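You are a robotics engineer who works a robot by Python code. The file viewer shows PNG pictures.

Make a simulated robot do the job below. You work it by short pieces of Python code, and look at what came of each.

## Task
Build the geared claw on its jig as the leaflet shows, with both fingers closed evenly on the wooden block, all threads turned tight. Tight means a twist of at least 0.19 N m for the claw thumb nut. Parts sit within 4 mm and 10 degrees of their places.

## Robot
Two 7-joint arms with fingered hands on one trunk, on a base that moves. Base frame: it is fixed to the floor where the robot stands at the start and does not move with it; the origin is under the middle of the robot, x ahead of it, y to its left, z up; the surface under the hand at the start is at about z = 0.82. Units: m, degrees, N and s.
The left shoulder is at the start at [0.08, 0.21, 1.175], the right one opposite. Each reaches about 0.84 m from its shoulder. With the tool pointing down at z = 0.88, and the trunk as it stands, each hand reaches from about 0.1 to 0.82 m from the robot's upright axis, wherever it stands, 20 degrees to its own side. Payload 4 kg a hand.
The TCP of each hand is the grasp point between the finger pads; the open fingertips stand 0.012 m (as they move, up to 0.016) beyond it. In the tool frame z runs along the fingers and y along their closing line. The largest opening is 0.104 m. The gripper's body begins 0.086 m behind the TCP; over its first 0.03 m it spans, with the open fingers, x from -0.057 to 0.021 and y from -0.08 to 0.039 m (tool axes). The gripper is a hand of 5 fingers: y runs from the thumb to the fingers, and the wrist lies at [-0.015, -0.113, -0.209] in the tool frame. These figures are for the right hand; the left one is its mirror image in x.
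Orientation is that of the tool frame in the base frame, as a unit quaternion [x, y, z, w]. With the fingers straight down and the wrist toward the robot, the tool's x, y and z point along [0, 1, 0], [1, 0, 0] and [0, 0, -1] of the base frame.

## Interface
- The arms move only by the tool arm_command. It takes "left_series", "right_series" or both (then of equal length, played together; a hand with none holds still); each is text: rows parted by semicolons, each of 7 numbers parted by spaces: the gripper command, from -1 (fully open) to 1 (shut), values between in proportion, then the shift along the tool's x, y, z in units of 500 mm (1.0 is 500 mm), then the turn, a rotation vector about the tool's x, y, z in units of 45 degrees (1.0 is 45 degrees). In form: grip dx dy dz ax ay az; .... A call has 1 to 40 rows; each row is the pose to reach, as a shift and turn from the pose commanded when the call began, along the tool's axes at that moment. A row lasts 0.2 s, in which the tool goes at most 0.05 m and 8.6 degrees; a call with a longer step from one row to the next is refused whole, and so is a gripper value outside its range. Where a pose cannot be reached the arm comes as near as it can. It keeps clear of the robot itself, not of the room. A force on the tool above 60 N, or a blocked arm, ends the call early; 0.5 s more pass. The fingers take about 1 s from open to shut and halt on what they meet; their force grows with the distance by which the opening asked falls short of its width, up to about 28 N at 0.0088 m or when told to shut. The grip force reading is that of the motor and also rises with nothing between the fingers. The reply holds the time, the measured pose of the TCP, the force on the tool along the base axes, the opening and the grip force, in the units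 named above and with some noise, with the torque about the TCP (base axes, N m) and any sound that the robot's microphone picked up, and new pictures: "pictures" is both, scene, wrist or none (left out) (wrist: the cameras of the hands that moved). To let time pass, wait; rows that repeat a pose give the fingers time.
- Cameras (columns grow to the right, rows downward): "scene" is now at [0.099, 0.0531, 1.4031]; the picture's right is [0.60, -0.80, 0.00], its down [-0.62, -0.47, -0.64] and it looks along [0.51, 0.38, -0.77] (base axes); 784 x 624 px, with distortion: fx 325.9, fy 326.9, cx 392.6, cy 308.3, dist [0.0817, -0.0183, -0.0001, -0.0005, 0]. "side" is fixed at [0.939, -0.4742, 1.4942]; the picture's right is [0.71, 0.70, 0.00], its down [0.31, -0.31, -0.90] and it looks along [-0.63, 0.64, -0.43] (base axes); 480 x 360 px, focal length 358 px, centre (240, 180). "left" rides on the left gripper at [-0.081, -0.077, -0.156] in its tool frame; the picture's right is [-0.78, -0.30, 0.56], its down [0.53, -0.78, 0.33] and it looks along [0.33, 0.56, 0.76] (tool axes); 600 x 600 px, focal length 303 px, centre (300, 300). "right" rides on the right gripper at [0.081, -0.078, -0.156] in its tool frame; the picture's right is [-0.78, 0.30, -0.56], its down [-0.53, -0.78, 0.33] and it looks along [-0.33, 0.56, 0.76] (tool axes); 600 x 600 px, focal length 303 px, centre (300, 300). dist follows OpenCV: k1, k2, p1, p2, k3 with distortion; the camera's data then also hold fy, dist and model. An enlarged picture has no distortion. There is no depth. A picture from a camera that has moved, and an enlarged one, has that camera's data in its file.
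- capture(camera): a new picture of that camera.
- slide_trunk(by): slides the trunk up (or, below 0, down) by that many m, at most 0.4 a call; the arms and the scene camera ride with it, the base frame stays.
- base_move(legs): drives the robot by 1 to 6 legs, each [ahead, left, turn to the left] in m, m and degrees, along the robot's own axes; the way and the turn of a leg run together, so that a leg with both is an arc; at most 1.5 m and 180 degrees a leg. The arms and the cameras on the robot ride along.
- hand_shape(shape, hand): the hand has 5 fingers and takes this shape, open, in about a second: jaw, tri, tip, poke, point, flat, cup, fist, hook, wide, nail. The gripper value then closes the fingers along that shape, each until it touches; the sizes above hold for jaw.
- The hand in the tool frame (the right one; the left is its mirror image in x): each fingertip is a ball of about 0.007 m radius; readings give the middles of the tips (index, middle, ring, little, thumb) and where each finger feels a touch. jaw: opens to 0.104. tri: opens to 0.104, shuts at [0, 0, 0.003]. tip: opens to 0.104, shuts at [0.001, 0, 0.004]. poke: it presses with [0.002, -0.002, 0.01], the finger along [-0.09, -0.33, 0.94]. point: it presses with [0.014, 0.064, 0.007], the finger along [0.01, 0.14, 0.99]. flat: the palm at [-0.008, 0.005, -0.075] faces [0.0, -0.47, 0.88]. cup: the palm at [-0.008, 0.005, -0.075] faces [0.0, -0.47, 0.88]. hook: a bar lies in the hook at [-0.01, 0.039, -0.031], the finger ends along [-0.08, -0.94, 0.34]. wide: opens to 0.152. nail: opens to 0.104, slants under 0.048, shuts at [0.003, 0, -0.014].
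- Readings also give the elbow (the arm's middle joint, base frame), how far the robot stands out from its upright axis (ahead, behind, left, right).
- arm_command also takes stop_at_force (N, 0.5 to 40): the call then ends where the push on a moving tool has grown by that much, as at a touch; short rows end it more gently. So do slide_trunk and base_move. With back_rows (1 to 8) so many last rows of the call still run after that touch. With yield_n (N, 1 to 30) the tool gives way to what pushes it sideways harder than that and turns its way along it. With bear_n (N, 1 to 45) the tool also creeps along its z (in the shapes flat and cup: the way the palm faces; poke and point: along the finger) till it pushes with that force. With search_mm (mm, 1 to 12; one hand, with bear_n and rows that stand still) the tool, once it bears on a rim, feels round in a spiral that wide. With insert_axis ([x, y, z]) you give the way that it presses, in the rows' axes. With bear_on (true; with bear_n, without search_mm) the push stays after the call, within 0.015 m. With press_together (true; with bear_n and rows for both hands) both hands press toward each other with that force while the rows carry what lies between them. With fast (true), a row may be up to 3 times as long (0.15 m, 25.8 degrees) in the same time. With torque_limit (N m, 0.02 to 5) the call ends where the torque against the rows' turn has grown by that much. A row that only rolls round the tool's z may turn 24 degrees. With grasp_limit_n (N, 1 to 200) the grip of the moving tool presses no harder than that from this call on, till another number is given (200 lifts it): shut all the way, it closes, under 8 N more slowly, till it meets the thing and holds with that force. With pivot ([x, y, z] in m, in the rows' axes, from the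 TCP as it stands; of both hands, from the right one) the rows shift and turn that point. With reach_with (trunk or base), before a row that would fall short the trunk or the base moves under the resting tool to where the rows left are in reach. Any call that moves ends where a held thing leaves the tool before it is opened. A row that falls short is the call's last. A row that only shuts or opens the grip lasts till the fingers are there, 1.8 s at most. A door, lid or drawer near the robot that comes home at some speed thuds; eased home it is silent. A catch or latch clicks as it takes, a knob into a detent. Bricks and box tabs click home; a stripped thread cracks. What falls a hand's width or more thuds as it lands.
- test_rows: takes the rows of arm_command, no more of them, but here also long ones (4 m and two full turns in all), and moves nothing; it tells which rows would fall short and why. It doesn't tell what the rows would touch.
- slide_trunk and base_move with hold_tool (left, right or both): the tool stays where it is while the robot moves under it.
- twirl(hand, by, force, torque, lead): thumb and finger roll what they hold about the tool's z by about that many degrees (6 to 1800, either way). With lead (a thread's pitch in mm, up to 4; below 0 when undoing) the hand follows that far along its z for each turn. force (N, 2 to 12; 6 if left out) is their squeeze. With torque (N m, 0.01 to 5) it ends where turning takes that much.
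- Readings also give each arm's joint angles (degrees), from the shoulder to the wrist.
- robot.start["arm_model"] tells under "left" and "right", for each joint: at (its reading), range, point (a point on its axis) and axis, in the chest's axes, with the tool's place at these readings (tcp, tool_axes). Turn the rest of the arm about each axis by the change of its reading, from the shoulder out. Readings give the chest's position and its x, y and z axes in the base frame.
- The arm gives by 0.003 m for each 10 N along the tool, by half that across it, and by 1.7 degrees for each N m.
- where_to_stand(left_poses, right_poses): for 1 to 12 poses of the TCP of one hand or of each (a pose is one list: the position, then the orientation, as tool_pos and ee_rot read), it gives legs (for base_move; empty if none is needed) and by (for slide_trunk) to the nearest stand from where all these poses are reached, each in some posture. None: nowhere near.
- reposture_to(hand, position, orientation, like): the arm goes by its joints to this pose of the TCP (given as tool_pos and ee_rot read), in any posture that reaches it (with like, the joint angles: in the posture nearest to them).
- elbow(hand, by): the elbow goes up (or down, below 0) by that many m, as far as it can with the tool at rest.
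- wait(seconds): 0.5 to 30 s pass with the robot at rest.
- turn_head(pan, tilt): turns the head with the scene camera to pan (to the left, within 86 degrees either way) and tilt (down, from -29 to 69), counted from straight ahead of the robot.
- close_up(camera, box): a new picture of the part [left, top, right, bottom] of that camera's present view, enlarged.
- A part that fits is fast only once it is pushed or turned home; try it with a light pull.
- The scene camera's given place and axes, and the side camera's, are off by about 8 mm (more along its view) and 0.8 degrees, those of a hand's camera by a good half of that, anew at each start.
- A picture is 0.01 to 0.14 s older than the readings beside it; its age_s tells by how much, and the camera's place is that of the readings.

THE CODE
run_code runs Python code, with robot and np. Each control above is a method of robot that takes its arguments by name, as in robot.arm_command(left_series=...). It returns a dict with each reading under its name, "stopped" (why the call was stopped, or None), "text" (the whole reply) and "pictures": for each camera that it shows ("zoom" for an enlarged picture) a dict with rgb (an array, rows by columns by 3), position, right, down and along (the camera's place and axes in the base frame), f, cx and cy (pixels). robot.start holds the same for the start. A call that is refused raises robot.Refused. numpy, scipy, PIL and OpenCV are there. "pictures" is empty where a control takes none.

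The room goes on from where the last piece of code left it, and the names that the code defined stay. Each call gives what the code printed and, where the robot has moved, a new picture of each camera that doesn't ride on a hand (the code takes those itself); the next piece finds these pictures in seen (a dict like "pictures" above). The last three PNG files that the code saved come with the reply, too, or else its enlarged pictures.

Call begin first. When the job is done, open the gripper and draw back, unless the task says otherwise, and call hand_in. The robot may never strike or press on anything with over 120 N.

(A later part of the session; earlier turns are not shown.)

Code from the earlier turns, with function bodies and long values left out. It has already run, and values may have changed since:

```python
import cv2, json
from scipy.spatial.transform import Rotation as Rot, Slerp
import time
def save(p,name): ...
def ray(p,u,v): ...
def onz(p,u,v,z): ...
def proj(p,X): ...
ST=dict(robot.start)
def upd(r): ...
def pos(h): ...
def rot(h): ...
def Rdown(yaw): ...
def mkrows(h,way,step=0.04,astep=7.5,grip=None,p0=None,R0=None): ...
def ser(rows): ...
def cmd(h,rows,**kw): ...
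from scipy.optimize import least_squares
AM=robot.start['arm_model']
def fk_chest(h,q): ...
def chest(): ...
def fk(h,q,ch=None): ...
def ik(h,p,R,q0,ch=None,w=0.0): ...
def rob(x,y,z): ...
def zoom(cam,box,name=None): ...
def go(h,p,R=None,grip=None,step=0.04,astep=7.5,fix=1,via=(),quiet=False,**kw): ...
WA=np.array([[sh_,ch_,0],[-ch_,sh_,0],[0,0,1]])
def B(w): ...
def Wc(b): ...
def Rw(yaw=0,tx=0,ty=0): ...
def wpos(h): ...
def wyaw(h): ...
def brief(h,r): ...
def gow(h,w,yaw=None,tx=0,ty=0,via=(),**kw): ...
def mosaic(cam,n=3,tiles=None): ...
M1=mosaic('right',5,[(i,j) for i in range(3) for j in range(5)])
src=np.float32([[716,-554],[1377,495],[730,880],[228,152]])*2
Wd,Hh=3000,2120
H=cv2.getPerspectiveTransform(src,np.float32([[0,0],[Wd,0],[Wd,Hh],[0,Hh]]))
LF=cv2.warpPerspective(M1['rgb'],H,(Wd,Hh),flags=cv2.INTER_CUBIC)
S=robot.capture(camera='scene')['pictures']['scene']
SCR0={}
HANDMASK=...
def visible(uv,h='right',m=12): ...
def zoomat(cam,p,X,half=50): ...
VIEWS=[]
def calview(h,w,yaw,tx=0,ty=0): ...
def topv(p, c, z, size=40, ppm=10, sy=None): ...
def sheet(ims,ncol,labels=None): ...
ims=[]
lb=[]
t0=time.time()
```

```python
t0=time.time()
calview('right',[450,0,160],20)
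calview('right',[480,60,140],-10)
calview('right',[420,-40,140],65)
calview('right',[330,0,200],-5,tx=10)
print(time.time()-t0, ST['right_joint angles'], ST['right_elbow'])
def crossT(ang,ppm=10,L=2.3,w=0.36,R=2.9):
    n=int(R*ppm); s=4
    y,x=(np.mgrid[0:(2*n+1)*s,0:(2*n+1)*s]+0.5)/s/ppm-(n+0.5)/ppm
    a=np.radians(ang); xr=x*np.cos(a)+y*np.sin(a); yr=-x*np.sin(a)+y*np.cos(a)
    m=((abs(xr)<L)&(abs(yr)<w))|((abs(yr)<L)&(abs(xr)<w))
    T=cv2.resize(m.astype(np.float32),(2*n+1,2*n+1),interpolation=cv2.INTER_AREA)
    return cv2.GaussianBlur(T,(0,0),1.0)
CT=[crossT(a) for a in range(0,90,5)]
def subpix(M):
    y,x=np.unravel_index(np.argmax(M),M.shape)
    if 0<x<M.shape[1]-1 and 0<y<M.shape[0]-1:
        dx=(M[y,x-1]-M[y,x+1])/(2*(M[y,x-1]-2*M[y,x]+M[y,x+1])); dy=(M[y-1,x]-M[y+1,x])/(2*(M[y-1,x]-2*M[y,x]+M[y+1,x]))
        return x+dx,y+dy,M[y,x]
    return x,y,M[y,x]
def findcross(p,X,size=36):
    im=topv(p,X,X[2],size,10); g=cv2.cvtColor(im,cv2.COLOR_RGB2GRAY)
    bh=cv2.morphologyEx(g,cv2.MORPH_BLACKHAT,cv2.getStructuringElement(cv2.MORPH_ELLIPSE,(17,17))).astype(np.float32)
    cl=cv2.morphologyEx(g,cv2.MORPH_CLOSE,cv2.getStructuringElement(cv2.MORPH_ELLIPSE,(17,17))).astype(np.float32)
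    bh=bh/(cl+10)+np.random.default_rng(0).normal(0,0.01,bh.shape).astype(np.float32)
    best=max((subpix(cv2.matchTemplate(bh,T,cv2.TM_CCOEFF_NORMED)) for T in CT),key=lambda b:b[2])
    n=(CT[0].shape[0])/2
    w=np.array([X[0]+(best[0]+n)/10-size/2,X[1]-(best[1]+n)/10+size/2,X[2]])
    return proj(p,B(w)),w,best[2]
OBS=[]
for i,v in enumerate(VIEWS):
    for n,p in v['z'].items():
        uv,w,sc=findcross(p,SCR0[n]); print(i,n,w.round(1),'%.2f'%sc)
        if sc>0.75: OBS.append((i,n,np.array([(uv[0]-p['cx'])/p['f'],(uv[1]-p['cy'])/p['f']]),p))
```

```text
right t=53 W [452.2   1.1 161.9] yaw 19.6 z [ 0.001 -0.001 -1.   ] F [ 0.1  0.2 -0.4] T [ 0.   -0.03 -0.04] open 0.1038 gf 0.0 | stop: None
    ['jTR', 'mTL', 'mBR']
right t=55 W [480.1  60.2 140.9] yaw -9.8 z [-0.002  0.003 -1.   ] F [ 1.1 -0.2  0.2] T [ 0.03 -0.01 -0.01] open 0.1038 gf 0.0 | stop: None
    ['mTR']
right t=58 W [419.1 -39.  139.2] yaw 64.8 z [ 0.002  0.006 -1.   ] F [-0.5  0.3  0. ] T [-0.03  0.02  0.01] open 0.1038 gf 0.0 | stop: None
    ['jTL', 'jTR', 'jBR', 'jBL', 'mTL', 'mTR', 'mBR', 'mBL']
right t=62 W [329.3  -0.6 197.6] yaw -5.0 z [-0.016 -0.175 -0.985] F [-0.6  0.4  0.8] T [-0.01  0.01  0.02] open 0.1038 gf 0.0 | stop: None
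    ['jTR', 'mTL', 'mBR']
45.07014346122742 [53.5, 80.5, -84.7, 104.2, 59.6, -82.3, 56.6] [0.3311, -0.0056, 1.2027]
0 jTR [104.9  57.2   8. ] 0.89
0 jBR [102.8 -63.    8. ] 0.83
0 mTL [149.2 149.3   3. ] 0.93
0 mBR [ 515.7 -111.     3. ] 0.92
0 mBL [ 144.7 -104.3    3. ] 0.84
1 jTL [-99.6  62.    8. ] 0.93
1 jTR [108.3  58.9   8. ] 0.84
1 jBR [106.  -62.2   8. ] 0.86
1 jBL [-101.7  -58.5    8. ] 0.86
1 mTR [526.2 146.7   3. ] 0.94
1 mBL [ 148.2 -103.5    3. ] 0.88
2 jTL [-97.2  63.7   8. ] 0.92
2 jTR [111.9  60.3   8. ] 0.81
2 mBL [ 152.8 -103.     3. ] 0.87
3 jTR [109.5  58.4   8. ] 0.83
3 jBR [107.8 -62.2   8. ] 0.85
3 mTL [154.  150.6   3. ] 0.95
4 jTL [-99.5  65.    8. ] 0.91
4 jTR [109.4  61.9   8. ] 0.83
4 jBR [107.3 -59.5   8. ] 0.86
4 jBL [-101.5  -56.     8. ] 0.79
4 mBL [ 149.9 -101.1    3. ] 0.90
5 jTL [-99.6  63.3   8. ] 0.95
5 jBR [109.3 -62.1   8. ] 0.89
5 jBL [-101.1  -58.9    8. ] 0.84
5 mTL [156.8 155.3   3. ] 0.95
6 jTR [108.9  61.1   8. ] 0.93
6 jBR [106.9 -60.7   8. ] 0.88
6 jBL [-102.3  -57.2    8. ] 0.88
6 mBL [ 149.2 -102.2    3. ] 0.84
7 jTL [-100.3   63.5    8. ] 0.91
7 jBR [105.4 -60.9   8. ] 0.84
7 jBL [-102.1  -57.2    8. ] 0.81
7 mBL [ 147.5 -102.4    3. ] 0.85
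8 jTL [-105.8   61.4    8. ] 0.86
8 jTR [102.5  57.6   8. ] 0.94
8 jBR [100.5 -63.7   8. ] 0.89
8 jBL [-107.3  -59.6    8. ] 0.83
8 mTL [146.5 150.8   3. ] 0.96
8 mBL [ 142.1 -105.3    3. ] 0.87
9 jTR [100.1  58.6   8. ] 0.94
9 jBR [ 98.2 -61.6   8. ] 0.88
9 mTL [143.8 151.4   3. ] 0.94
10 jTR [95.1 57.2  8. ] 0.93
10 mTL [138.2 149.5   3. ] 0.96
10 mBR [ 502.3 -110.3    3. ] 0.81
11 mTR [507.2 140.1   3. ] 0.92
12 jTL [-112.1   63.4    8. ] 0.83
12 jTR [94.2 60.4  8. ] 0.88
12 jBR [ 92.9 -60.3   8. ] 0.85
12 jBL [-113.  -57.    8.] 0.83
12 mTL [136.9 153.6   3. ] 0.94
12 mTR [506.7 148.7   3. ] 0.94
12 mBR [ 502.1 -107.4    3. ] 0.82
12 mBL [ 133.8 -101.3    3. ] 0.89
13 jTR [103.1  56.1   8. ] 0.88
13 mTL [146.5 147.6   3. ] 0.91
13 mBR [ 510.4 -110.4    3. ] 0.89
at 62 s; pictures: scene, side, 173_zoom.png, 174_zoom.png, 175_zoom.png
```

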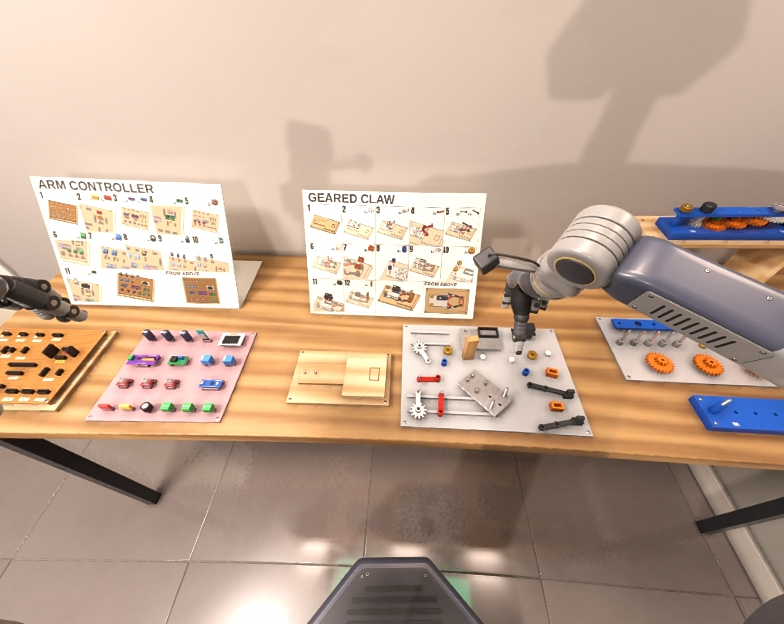

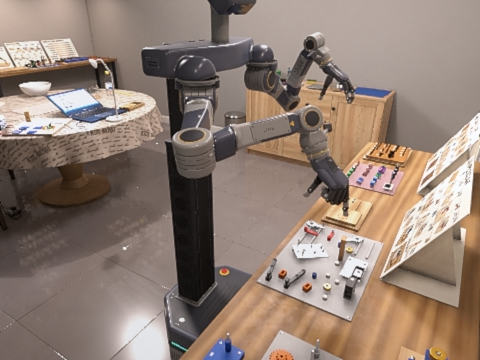

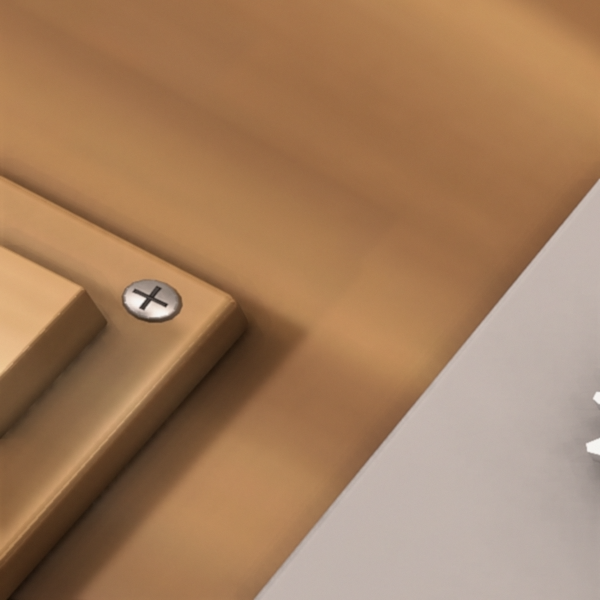

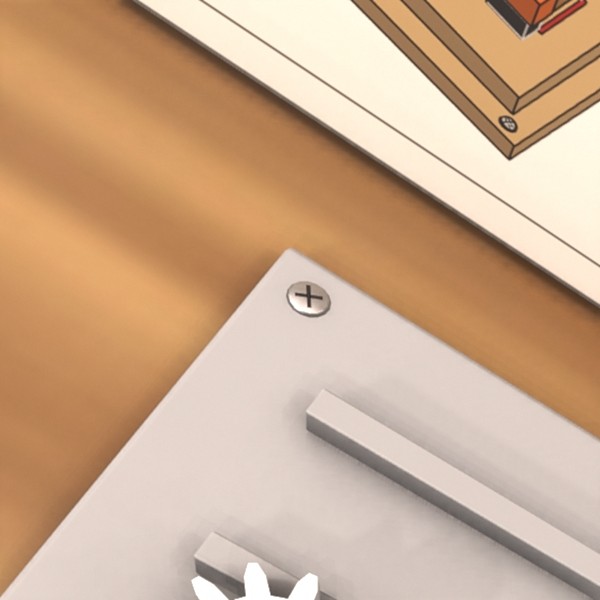

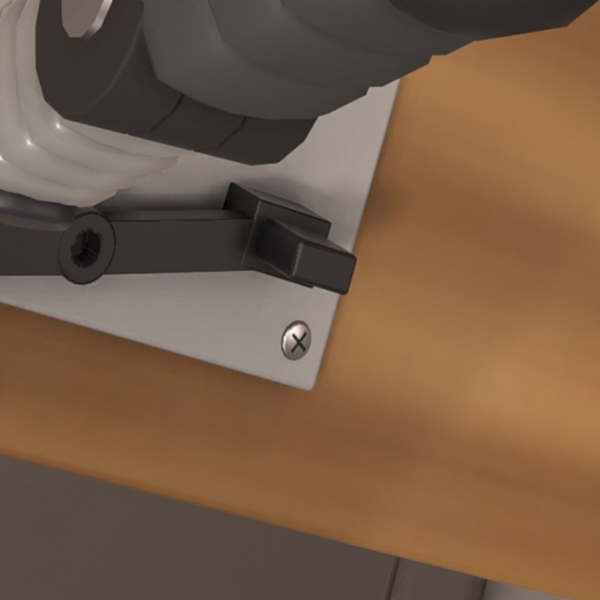

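```python
def camRT(p):
    Rm=np.c_[p['right'],p['down'],p['along']]
    return Rot.from_matrix(Rm).as_matrix(), np.array(p['position'],float)
names=list(SCR0)
def resid(x,obs,perview=None):
    dr,dt,fs=x[:3],x[3:6],x[6]; P=x[7:7+24].reshape(8,3)
    out=[]
    for i,n,xy,p in obs:
        Rm,t=camRT(p)
        R2=Rm@Rot.from_rotvec(np.radians(dr)).as_matrix(); t2=t+Rm@dt/1000
        c=R2.T@(B(P[names.index(n)])-t2)
        out+=list((c[:2]/c[2]*(1+fs/100)-xy)*c[2]*1000)
    return np.array(out)
obs=[o for o in OBS if not(o[0]==2 and o[1]=='jTR')]
x0=np.r_[np.zeros(7),np.array([SCR0[n] for n in names]).ravel()]
for fixf in(True,False):
    s=least_squares(lambda x:np.r_[resid(x,obs),x[6]*(1000 if fixf else 0.01)],x0)
    print(s.x[:7],'rms',np.sqrt(np.mean(s.fun**2)))
    for n,P in zip(names,s.x[7:].reshape(8,3)): print(n,P.round(2))
    if fixf:
        s1=s
        rr=s.fun[:-1].reshape(-1,2)
        for i in range(len(VIEWS)): print(i,[ (o[1],tuple(r.round(1))) for o,r in zip(obs,rr) if o[0]==i].__repr__().replace('np.float64',''))
save(np.zeros((8,8,3),np.uint8),'a.png')
```

```text
[ 0.2086 -0.0891  0.2289 -3.501   4.1432  8.5457 -0.    ] rms 0.5582843964833852
jTL [-93.32  58.19  10.34]
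jTR [107.2   53.75  10.53]
jBR [105.03 -61.86  10.06]
jBL [-95.58 -58.09   9.86]
mTL [149.9  141.61   7.01]
mTR [503.43 135.23   6.08]
mBR [ 498.93 -107.99    6.55]
mBL [ 145.04 -101.58    5.58]
0 [('jTR', ((0.7), (0.3))), ('jBR', ((0.8), (0.1))), ('mTL', ((0.9), (0.4))), ('mBR', ((0.8), (0.0))), ('mBL', ((0.6), (-0.1)))]
1 [('jTL', ((0.4), (-1.2))), ('jTR', ((0.4), (-0.5))), ('jBR', ((0.4), (-0.6))), ('jBL', ((0.0), (-1.2))), ('mTR', ((0.5), (-0.2))), ('mBL', ((0.3), (-0.7)))]
2 [('jTL', ((-0.6), (0.3))), ('mBL', ((-0.2), (0.8)))]
3 [('jTR', ((-0.5), (-0.4))), ('jBR', ((-0.8), (-0.1))), ('mTL', ((-0.0), (-0.6)))]
4 [('jTL', ((-0.1), (1.1))), ('jTR', ((-0.2), (1.6))), ('jBR', ((0.1), (1.3))), ('jBL', ((-0.2), (1.1))), ('mBL', ((-0.1), (0.8)))]
5 [('jTL', ((0.3), (-0.2))), ('jBR', ((-0.1), (-0.7))), ('jBL', ((0.5), (-0.4))), ('mTL', ((-0.6), (0.4)))]
6 [('jTR', ((-0.0), (0.0))), ('jBR', ((0.1), (-0.2))), ('jBL', ((0.3), (-0.2))), ('mBL', ((0.3), (-0.6)))]
7 [('jTL', ((0.2), (0.5))), ('jBR', ((0.4), (0.7))), ('jBL', ((0.1), (0.6))), ('mBL', ((0.5), (0.3)))]
8 [('jTL', ((-0.2), (0.3))), ('jTR', ((-0.5), (-0.0))), ('jBR', ((-0.1), (0.3))), ('jBL', ((-0.3), (0.5))), ('mTL', ((-0.5), (-0.3))), ('mBL', ((0.2), (0.3)))]
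9 [('jTR', ((-0.3), (-0.4))), ('jBR', ((-0.5), (-0.5))), ('mTL', ((-0.1), (-0.2)))]
10 [('jTR', ((0.9), (1.0))), ('mTL', ((0.7), (0.9))), ('mBR', ((0.6), (0.3)))]
11 [('mTR', ((0.2), (-0.2)))]
12 [('jTL', ((0.2), (-0.1))), ('jTR', ((-0.4), (-0.4))), ('jBR', ((-0.2), (-0.2))), ('jBL', ((-0.1), (-0.1))), ('mTL', ((-0.3), (-0.6))), ('mTR', ((-0.7), (-0.0))), ('mBR', ((-0.3), (-0.2))), ('mBL', ((-0.3), (-0.2)))]
13 [('jTR', ((-1.1), (-1.4))), ('mTL', ((-0.8), (-1.2))), ('mBR', ((-1.2), (-0.4)))]
[ 0.1572 -0.0906  0.2299 -3.4591  3.8608  9.6485 -0.4312] rms 0.5504236827119696
jTL [-93.17  58.03  10.66]
jTR [107.22  53.74  10.58]
jBR [104.99 -61.8   10.07]
jBL [-95.39 -58.14  10.17]
mTL [149.9  141.55   7.14]
mTR [503.48 134.81   6.67]
mBR [ 498.64 -108.15    7.28]
mBL [ 144.95 -101.56    5.66]
at 62 s; pictures: a.png
```

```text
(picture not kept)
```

```python
def axes_at(h,q,ch):
    m=AM[h]; T=np.eye(4); out=[]
    c,A=ch
    for i in range(7):
        a=np.array(m['axis'][i]); a=a/np.linalg.norm(a); p=np.array(m['point'][i])
        out.append((c+A@(T[:3,:3]@p+T[:3,3]),A@T[:3,:3]@a))
        Rm=Rot.from_rotvec(a*np.radians(q[i]-m['at'][i])).as_matrix()
        Ti=np.eye(4); Ti[:3,:3]=Rm; Ti[:3,3]=p-Rm@p; T=T@Ti
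    return out
CH=chest()
AX=[axes_at('right',v['q'],CH) for v in VIEWS]
def resid2(x,obs,mode):
    dr,dt=x[:3],x[3:6]; P=x[6:30].reshape(8,3); e=x[30:]
    out=[]; cache={}
    for i,n,xy,p in obs:
        if i not in cache:
            Rm,t=camRT(p)
            R2=Rm@Rot.from_rotvec(np.radians(dr)).as_matrix(); t2=t+Rm@dt/1000
            if mode=='joint':
                w=sum(np.radians(e[k])*AX[i][k][1] for k in range(7)); d=sum(np.radians(e[k])*np.cross(AX[i][k][1],t2-AX[i][k][0]) for k in range(7))
            else:
                w=np.radians(e[6*i:6*i+3]); d=e[6*i+3:6*i+6]/1000+np.cross(w,t2-VIEWS[i]['pos'])
            cache[i]=(Rot.from_rotvec(w).as_matrix()@R2,t2+d)
        R2,t2=cache[i]
        c=R2.T@(B(P[names.index(n)])-t2)
        out+=list((c[:2]/c[2]-xy)*c[2]*1000)
    return np.array(out)
x1=np.r_[s1.x[:6],s1.x[7:]]
s2=least_squares(lambda x:np.r_[resid2(x,obs,'joint'),x[30:]*0.5],np.r_[x1,np.zeros(7)])
print('joint',s2.x[:6],s2.x[30:],np.sqrt(np.mean(s2.fun[:-7]**2))); print(s2.x[6:30].reshape(8,3).round(2))
nv=len(VIEWS)
wv=np.tile([0.06/0.15]*3+[0.06/0.7]*3,nv)
s3=least_squares(lambda x:np.r_[resid2(x,obs,'view'),x[30:]*wv],np.r_[x1,np.zeros(6*nv)])
print('view',s3.x[:6],np.sqrt(np.mean(s3.fun[:-6*nv]**2))); print(s3.x[6:30].reshape(8,3).round(2))
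E=s3.x[30:].reshape(nv,6)
for i in range(nv): print(i,Wc(VIEWS[i]['pos']).round(0),(E[i,:3]@WA).round(2),(E[i,3:]@WA).round(2),VIEWS[i]['q'])
```

```text
joint [ 0.3507 -0.0219  0.3041 -3.9356  5.1827  8.6706] [ 0.002  -0.0221  0.0228  0.0293 -0.1993  0.0651 -0.0294] 0.5212420655268908
[[ -93.86   59.78    9.45]
 [ 107.29   55.26    9.7 ]
 [ 105.18  -60.74    8.94]
 [ -96.1   -56.95    8.54]
 [ 150.01  143.45    6.5 ]
 [ 504.51  136.71    5.45]
 [ 500.1  -106.89    4.89]
 [ 145.29 -100.48    4.28]]
view [ 0.12   -0.212   0.3025 -2.5135  3.7879  8.4319] 0.008200259577674151
[[ -92.59   57.9    10.98]
 [ 107.25   54.13   10.73]
 [ 105.03  -61.82   10.79]
 [ -94.75  -58.03   11.07]
 [ 149.92  142.26    6.66]
 [ 503.66  135.51    6.27]
 [ 498.98 -108.33    6.55]
 [ 145.27 -101.59    6.76]]
0 [200.  -0. 168.] [ 0.01 -0.02  0.01] [0.68 0.25 0.28] [30.0, 52.9, -72.6, 106.4, 22.3, -94.9, 56.9]
1 [112.  -1. 131.] [ 0.   -0.03  0.04] [-0.44  0.52  0.8 ] [23.9, 53.5, -75.7, 96.3, 33.1, -74.5, 34.6]
2 [ 59. -21. 121.] [-0.07 -0.06  0.07] [ 0.22 -0.5   0.05] [-2.2, 53.4, -69.9, 86.0, 13.3, -99.8, 81.0]
3 [131. -59. 130.] [ 0.06  0.09 -0.03] [-0.66  0.31  0.5 ] [4.0, 67.5, -88.2, 93.1, 36.9, -115.1, 122.3]
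4 [ 60. -19. 131.] [-0.06 -0.04  0.09] [ 1.03 -0.57 -0.5 ] [7.6, 74.9, -87.0, 81.1, 55.9, -78.1, 57.2]
5 [18. 20. 98.] [ 0.    0.05 -0.1 ] [-0.23  0.14 -0.68] [10.6, 69.5, -88.4, 72.0, 66.8, -48.3, 5.2]
6 [ 23. -32. 122.] [ 0.05  0.   -0.04] [-0.16 -0.06  0.17] [12.2, 69.6, -83.9, 73.3, 88.5, -57.5, -34.4]
7 [ 99.   1. 150.] [0.01 0.01 0.06] [ 0.43  0.16 -0.4 ] [29.7, 68.6, -83.9, 82.5, 83.5, -55.0, 4.4]
8 [201.  40. 150.] [0.03 0.03 0.05] [-0.3   0.05 -0.65] [43.7, 63.6, -78.7, 79.0, 97.2, -59.4, -50.2]
9 [300. -21. 158.] [-0.03  0.04 -0.03] [-0.03 -0.49  0.34] [59.2, 66.7, -92.2, 116.0, 38.9, -71.0, 25.4]
10 [451.   1. 161.] [ 0.01 -0.08 -0.04] [ 0.54  0.03 -0.34] [80.1, 68.5, -85.0, 99.5, 69.8, -61.1, -0.8]
11 [480.  60. 141.] [ 0.06 -0.01  0.01] [0.02 0.41 0.21] [69.3, 66.7, -84.5, 91.2, 46.3, -63.9, 35.2]
12 [419. -40. 141.] [ 0.01  0.05 -0.02] [-0.19 -0.69  0.19] [77.2, 67.6, -85.1, 90.2, 97.2, -71.9, -55.5]
13 [329.  -1. 198.] [-0.01  0.09 -0.08] [-0.9   0.44  0.03] [53.5, 80.5, -84.7, 104.2, 59.6, -82.3, 56.6]
at 62 s; pictures: none, as the robot has not moved
```

```python
P=s3.x[6:30].reshape(8,3)
Pb=np.array([B(p) for p in P])
cj=Pb[:4].mean(0); u=(Pb[1]-Pb[0]+Pb[2]-Pb[3]); HD=np.degrees(np.arctan2(u[0],-u[1])); print(HD)
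ch_,sh_=np.cos(np.radians(HD)),np.sin(np.radians(HD)); WA=np.array([[sh_,ch_,0],[-ch_,sh_,0],[0,0,1]])
O=np.array([cj[0],cj[1],0.822])
print(np.array([Wc(p) for p in Pb]).round(2))
def mkP(y):
    zj,zm,mx,my,ma=y
    c,s=np.cos(np.radians(ma)),np.sin(np.radians(ma))
    J=[[-100,58,zj],[100,58,zj],[100,-58,zj],[-100,-58,zj]]
    M=[[mx+c*a-s*b,my+s*a+c*b,zm] for a,b in[(-177,122),(177,122),(177,-122),(-177,-122)]]
    return np.array(J+M)
s4=least_squares(lambda x:np.r_[resid2(np.r_[x[:6],mkP(x[6:11]).ravel(),x[11:]],obs,'view'),x[11:]*wv],np.r_[s3.x[:6],8.9,4.7,318,25,0,s3.x[30:]])
print(s4.x[:11],np.sqrt(np.mean(s4.fun[:-6*nv]**2)))
LM={n:p for n,p in zip(names,mkP(s4.x[6:11]))}
CAL={'right':s4.x[:6].copy(),'left':np.zeros(6),'scene':np.zeros(6)}
print(LM)
def setcam(p,Rm,t):
    q=dict(p); q['right'],q['down'],q['along']=Rm[:,0],Rm[:,1],Rm[:,2]; q['position']=t; return q
def calcam(p,cam):
    Rm,t=camRT(p); c=CAL[cam]
    return Rm@Rot.from_rotvec(np.radians(c[:3])).as_matrix(), t+Rm@c[3:]/1000
class Shot:
    def __init__(s,cam,lms=None,maxlm=4,near=None,pin=True,sig=None,verbose=True):
        s.cam=cam; s.raw=robot.capture(camera=cam)['pictures'][cam]
        s.R0,s.t0=calcam(s.raw,cam); s.R,s.t=s.R0,s.t0; s.tiles=[]
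        s.tcp0=pos(cam) if cam!='scene' else s.t0; s.rot0=rot(cam) if cam!='scene' else None
        s.ob=[]; s.w=np.zeros(3); s.d=np.zeros(3)
        s.sig=sig or ((0.1,0.7) if cam!='scene' else (0.3,2.0))
        if pin: s.pin(lms,maxlm,near,verbose)
    @property
    def full(s): return setcam(s.raw,s.R,s.t)
    def sees(s,X,m=12):
        if (B(X)-s.t)@s.R[:,2]<0.03: return False
        uv=proj(s.full,B(X))
        if s.cam=='scene': return m<uv[0]<784-m and m<uv[1]<624-m
        return visible(uv,s.cam,m)
    def tile(s,X,half=50):
        if s.cam=='scene' and half==50: half=52
        s.tiles.append(zoomat(s.cam,s.full,B(X),half)); return s.T(-1)
    def T(s,i): return setcam(s.tiles[i],s.R,s.t)
    def best(s,X,margin=0):
        b=None
        for i in range(len(s.tiles)):
            p=s.T(i); u,v=proj(p,B(X)); h,w=p['rgb'].shape[:2]; m=min(u,v,w-u,h-v)
            if m>margin and (b is None or m*p['f']>b[0]): b=(m*p['f'],p)
        return b[1] if b else None
    def pin(s,lms=None,maxlm=4,near=None,verbose=True):
        c=[n for n in (lms or LM) if s.sees(LM[n],8)]
        ref=np.array(near,float) if near is not None else Wc(s.t)
        c.sort(key=lambda n:np.linalg.norm((LM[n]-ref)[:2]))
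        for n in c:
            if len(s.ob)>=maxlm: break
            p=s.best(LM[n],110) or s.tile(LM[n])
            uv,w,sc=findlm(n,p,size=(36 if s.sig[1]>1 and not s.ob else 16))
            if sc>0.76:
                s.ob.append((n,np.array([(uv[0]-p['cx'])/p['f'],(uv[1]-p['cy'])/p['f']]))); s.solve()
        if verbose: print('  pin',s.cam,[o[0] for o in s.ob],'rot',(np.degrees(s.w)@WA).round(2),'d',(s.d@WA*1000).round(2),'res %.2f'%getattr(s,'res',-1))
    def solve(s):
        def f(e):
            w=np.radians(e[:3]); Rr=Rot.from_rotvec(w).as_matrix()
            R=Rr@s.R0; t=s.tcp0+Rr@(s.t0-s.tcp0)+e[3:]/1000; o=[]
            for n,xy in s.ob:
                c=R.T@(B(LM[n])-t); o+=list((c[:2]/c[2]-xy)*c[2]*1000/0.04)
            return np.r_[o,e[:3]/s.sig[0],e[3:]/s.sig[1]],R,t
        r=least_squares(lambda e:f(e)[0],np.zeros(6)); o,s.R,s.t=f(r.x)
        s.w=np.radians(r.x[:3]); s.d=r.x[3:]/1000; s.res=np.abs(o[:-6]).max()*0.04
    def tool(s):  # true tool pose: position (W mm), rotation (W axes)
        Rr=Rot.from_rotvec(s.w).as_matrix()
        return Wc(s.tcp0+s.d), WA.T@Rr@camRT(s.raw)[0]@CT0[s.cam].T
def findlm(n,p,size=16): return findcross(p,LM[n],size)
# nominal camera axes in the tool frame (mean over the views)
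CT0={'right':Rot.from_matrix([v['rot'].as_matrix().T@camRT(v['full'])[0] for v in VIEWS]).mean().as_matrix()}
print(CT0['right'], np.mean([v['rot'].inv().apply(v['full']['position']-v['pos']) for v in VIEWS],0))
m=np.diag([-1,1,1.]); CT0['left']=m@CT0['right']@m
def mosaicS(s,n,box):
    # tiles of an n-times mosaic that cover the W box (u0,u1,v0,v1) at z=5..30
    sz=600//n; need=set()
    for u in np.linspace(box[0],box[1],25):
        for v in np.linspace(box[2],box[3],25):
            for z in(4,30):
                if s.sees([u,v,z],1):
                    a,b=proj(s.full,B([u,v,z])); need.add((int(b//sz),int(a//sz)))
    s.tiles.append(mosaic(s.cam,n,need)); return len(need)
gow('right',[440,40,110],10,fix=0); upd(robot.wait(seconds=0.5))
A1=Shot('right'); print(mosaicS(A1,4,(140,500,-100,150)))
def grid(im,c,size,ppm,sy=None,step=10,col=(0,255,0)):
    sy=size if sy is None else sy; im=im.copy(); ov=im.copy()
    for u in np.arange(np.ceil((c[0]-size/2)/step)*step,c[0]+size/2,step):
        x=int(round((u-c[0]+size/2)*ppm-0.5)); cv2.line(ov,(x,0),(x,im.shape[0]),col,1)
    for v in np.arange(np.ceil((c[1]-sy/2)/step)*step,c[1]+sy/2,step):
        y=int(round((c[1]+sy/2-v)*ppm-0.5)); cv2.line(ov,(0,y),(im.shape[1],y),col,1)
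    im=cv2.addWeighted(im,0.75,ov,0.25,0)
    for u in np.arange(np.ceil((c[0]-size/2)/step)*step,c[0]+size/2,step):
        cv2.putText(im,'%g'%u,(int((u-c[0]+size/2)*ppm)+2,12),cv2.FONT_HERSHEY_SIMPLEX,0.4,(0,0,255),1)
    for v in np.arange(np.ceil((c[1]-sy/2)/step)*step,c[1]+sy/2,step):
        cv2.putText(im,'%g'%v,(2,int((c[1]+sy/2-v)*ppm)-2),cv2.FONT_HERSHEY_SIMPLEX,0.4,(0,0,255),1)
    return im
def tv(p,c,z,size=40,ppm=10,sy=None,step=10): return grid(topv(p,c,z,size,ppm,sy),c,size,ppm,sy,step)
save(tv(A1.T(-1),(318,25),4,380,4,270,20),'a.png')
```

```text
13.51634531212161
[[-99.94  57.97   8.98]
 [ 99.93  57.98   8.73]
 [ 99.91 -57.98   8.79]
 [-99.91 -57.97   9.07]
 [140.93 146.91   4.66]
 [494.74 146.85   4.27]
 [494.67 -97.04   4.55]
 [140.89 -96.99   4.76]]
[  0.1038  -0.185    0.2706  -2.6553   3.7477   8.4224   8.5529   4.5336 317.998   24.9822  -0.0002] 0.009665121013526075
{'jTL': array([-100.    ,   58.    ,    8.5529]), 'jTR': array([100.    ,  58.    ,   8.5529]), 'jBR': array([100.    , -58.    ,   8.5529]), 'jBL': array([-100.    ,  -58.    ,    8.5529]), 'mTL': array([140.9984, 146.9827,   4.5336]), 'mTR': array([494.9984, 146.9816,   4.5336]), 'mBR': array([494.9977, -97.0184,   4.5336]), 'mBL': array([140.9977, -97.0173,   4.5336])}
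[[-0.7762 -0.5344 -0.3346]
 [ 0.2956 -0.7772  0.5555]
 [-0.5569  0.3323  0.7612]] [ 0.0813 -0.0772 -0.1554]
right t=64 W [441.5  40.8 111.7] yaw 9.9 z [ 0.004 -0.007 -1.   ] F [-0.9 -0.2 -1.1] T [ 0.02 -0.01 -0.01] open 0.1038 gf 0.1 | stop: None
  pin right ['mTL'] rot [0.01 0.06 0.04] d [-0.53 -0.17  0.36] res 0.00
10
at 65 s; pictures: scene, side, a.png
```

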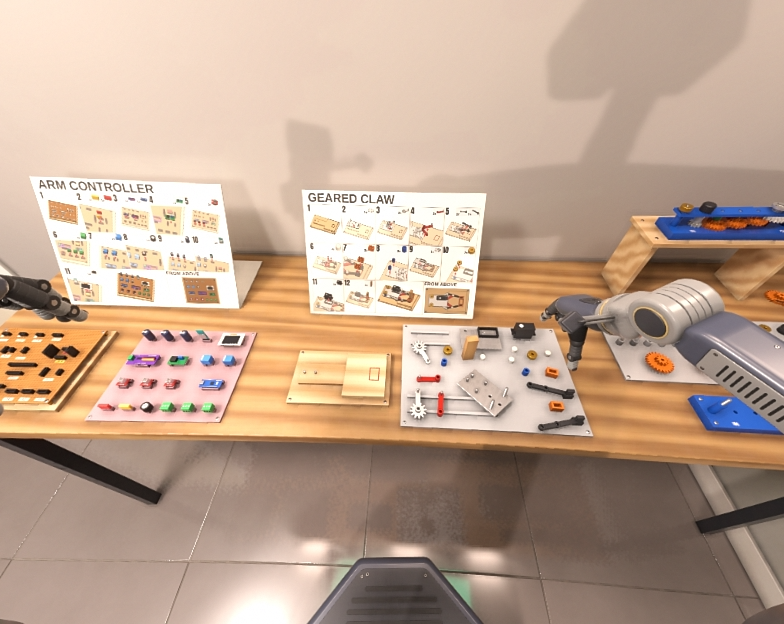

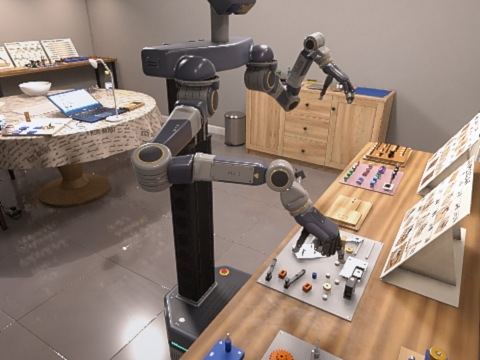

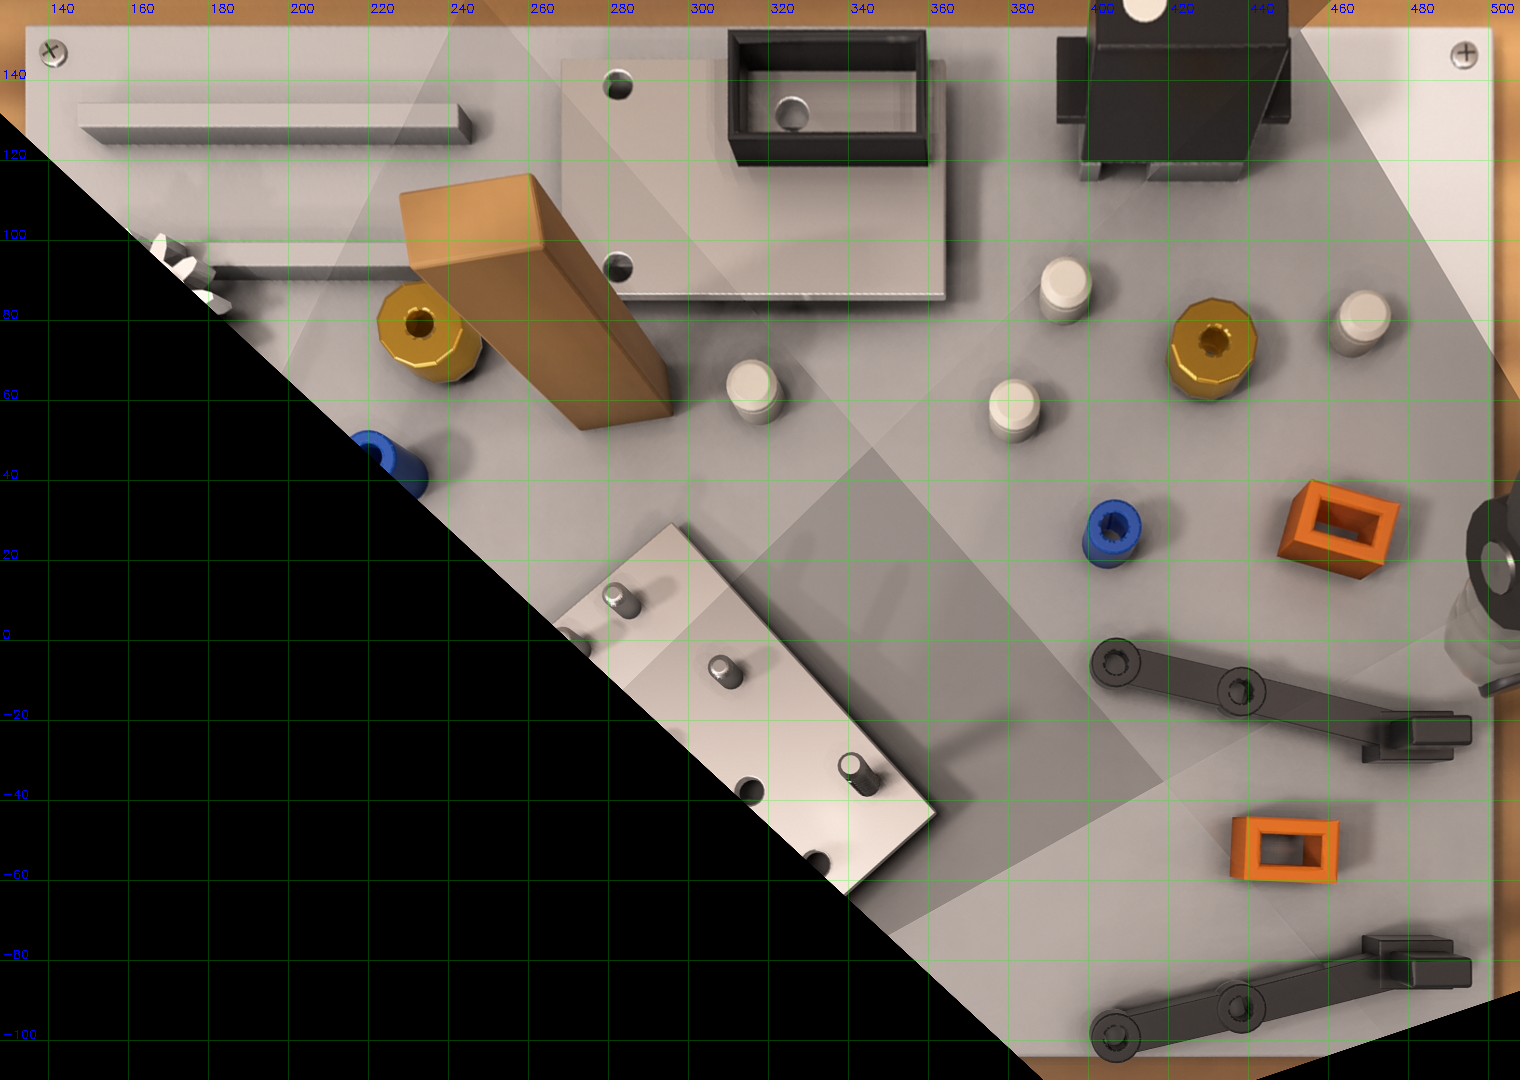

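```python
def screwang(p,X):
    return None
gow('right',[270,20,120],25,fix=0); upd(robot.wait(seconds=0.5))
A2=Shot('right'); print(mosaicS(A2,4,(140,380,-100,150)))
save(tv(A2.T(-1),(260,25),4,260,5,270,20),'a.png')
gow('right',[230,-40,130],-25,fix=0); upd(robot.wait(seconds=0.5))
A3=Shot('right'); print(mosaicS(A3,4,(140,500,-100,150)))
save(cv2.resize(A3.T(-1)['rgb'],None,fx=0.7,fy=0.7,interpolation=cv2.INTER_AREA),'b.png')
```

```text
right t=67 W [266.6  17.6 119.2] yaw 25.0 z [-0.005  0.004 -1.   ] F [-0.2 -0.1 -0.1] T [0.   0.01 0.  ] open 0.1038 gf 0.0 | stop: None
  pin right ['jTR', 'mTL', 'mTR', 'jTL'] rot [ 0.03 -0.07 -0.12] d [ 0.09 -0.02 -0.59] res 0.02
9
right t=70 W [232.4 -37.5 130.5] yaw -25.0 z [-0.002 -0.001 -1.   ] F [-0.  -0.1  0. ] T [0.01 0.02 0.  ] open 0.1038 gf 0.1 | stop: None
  pin right ['mBL', 'jBR', 'jTR', 'mTL'] rot [ 0.   -0.01 -0.08] d [ 0.58  0.9  -0.1 ] res 0.01
8
at 70 s; pictures: scene, side, a.png, b.png
```

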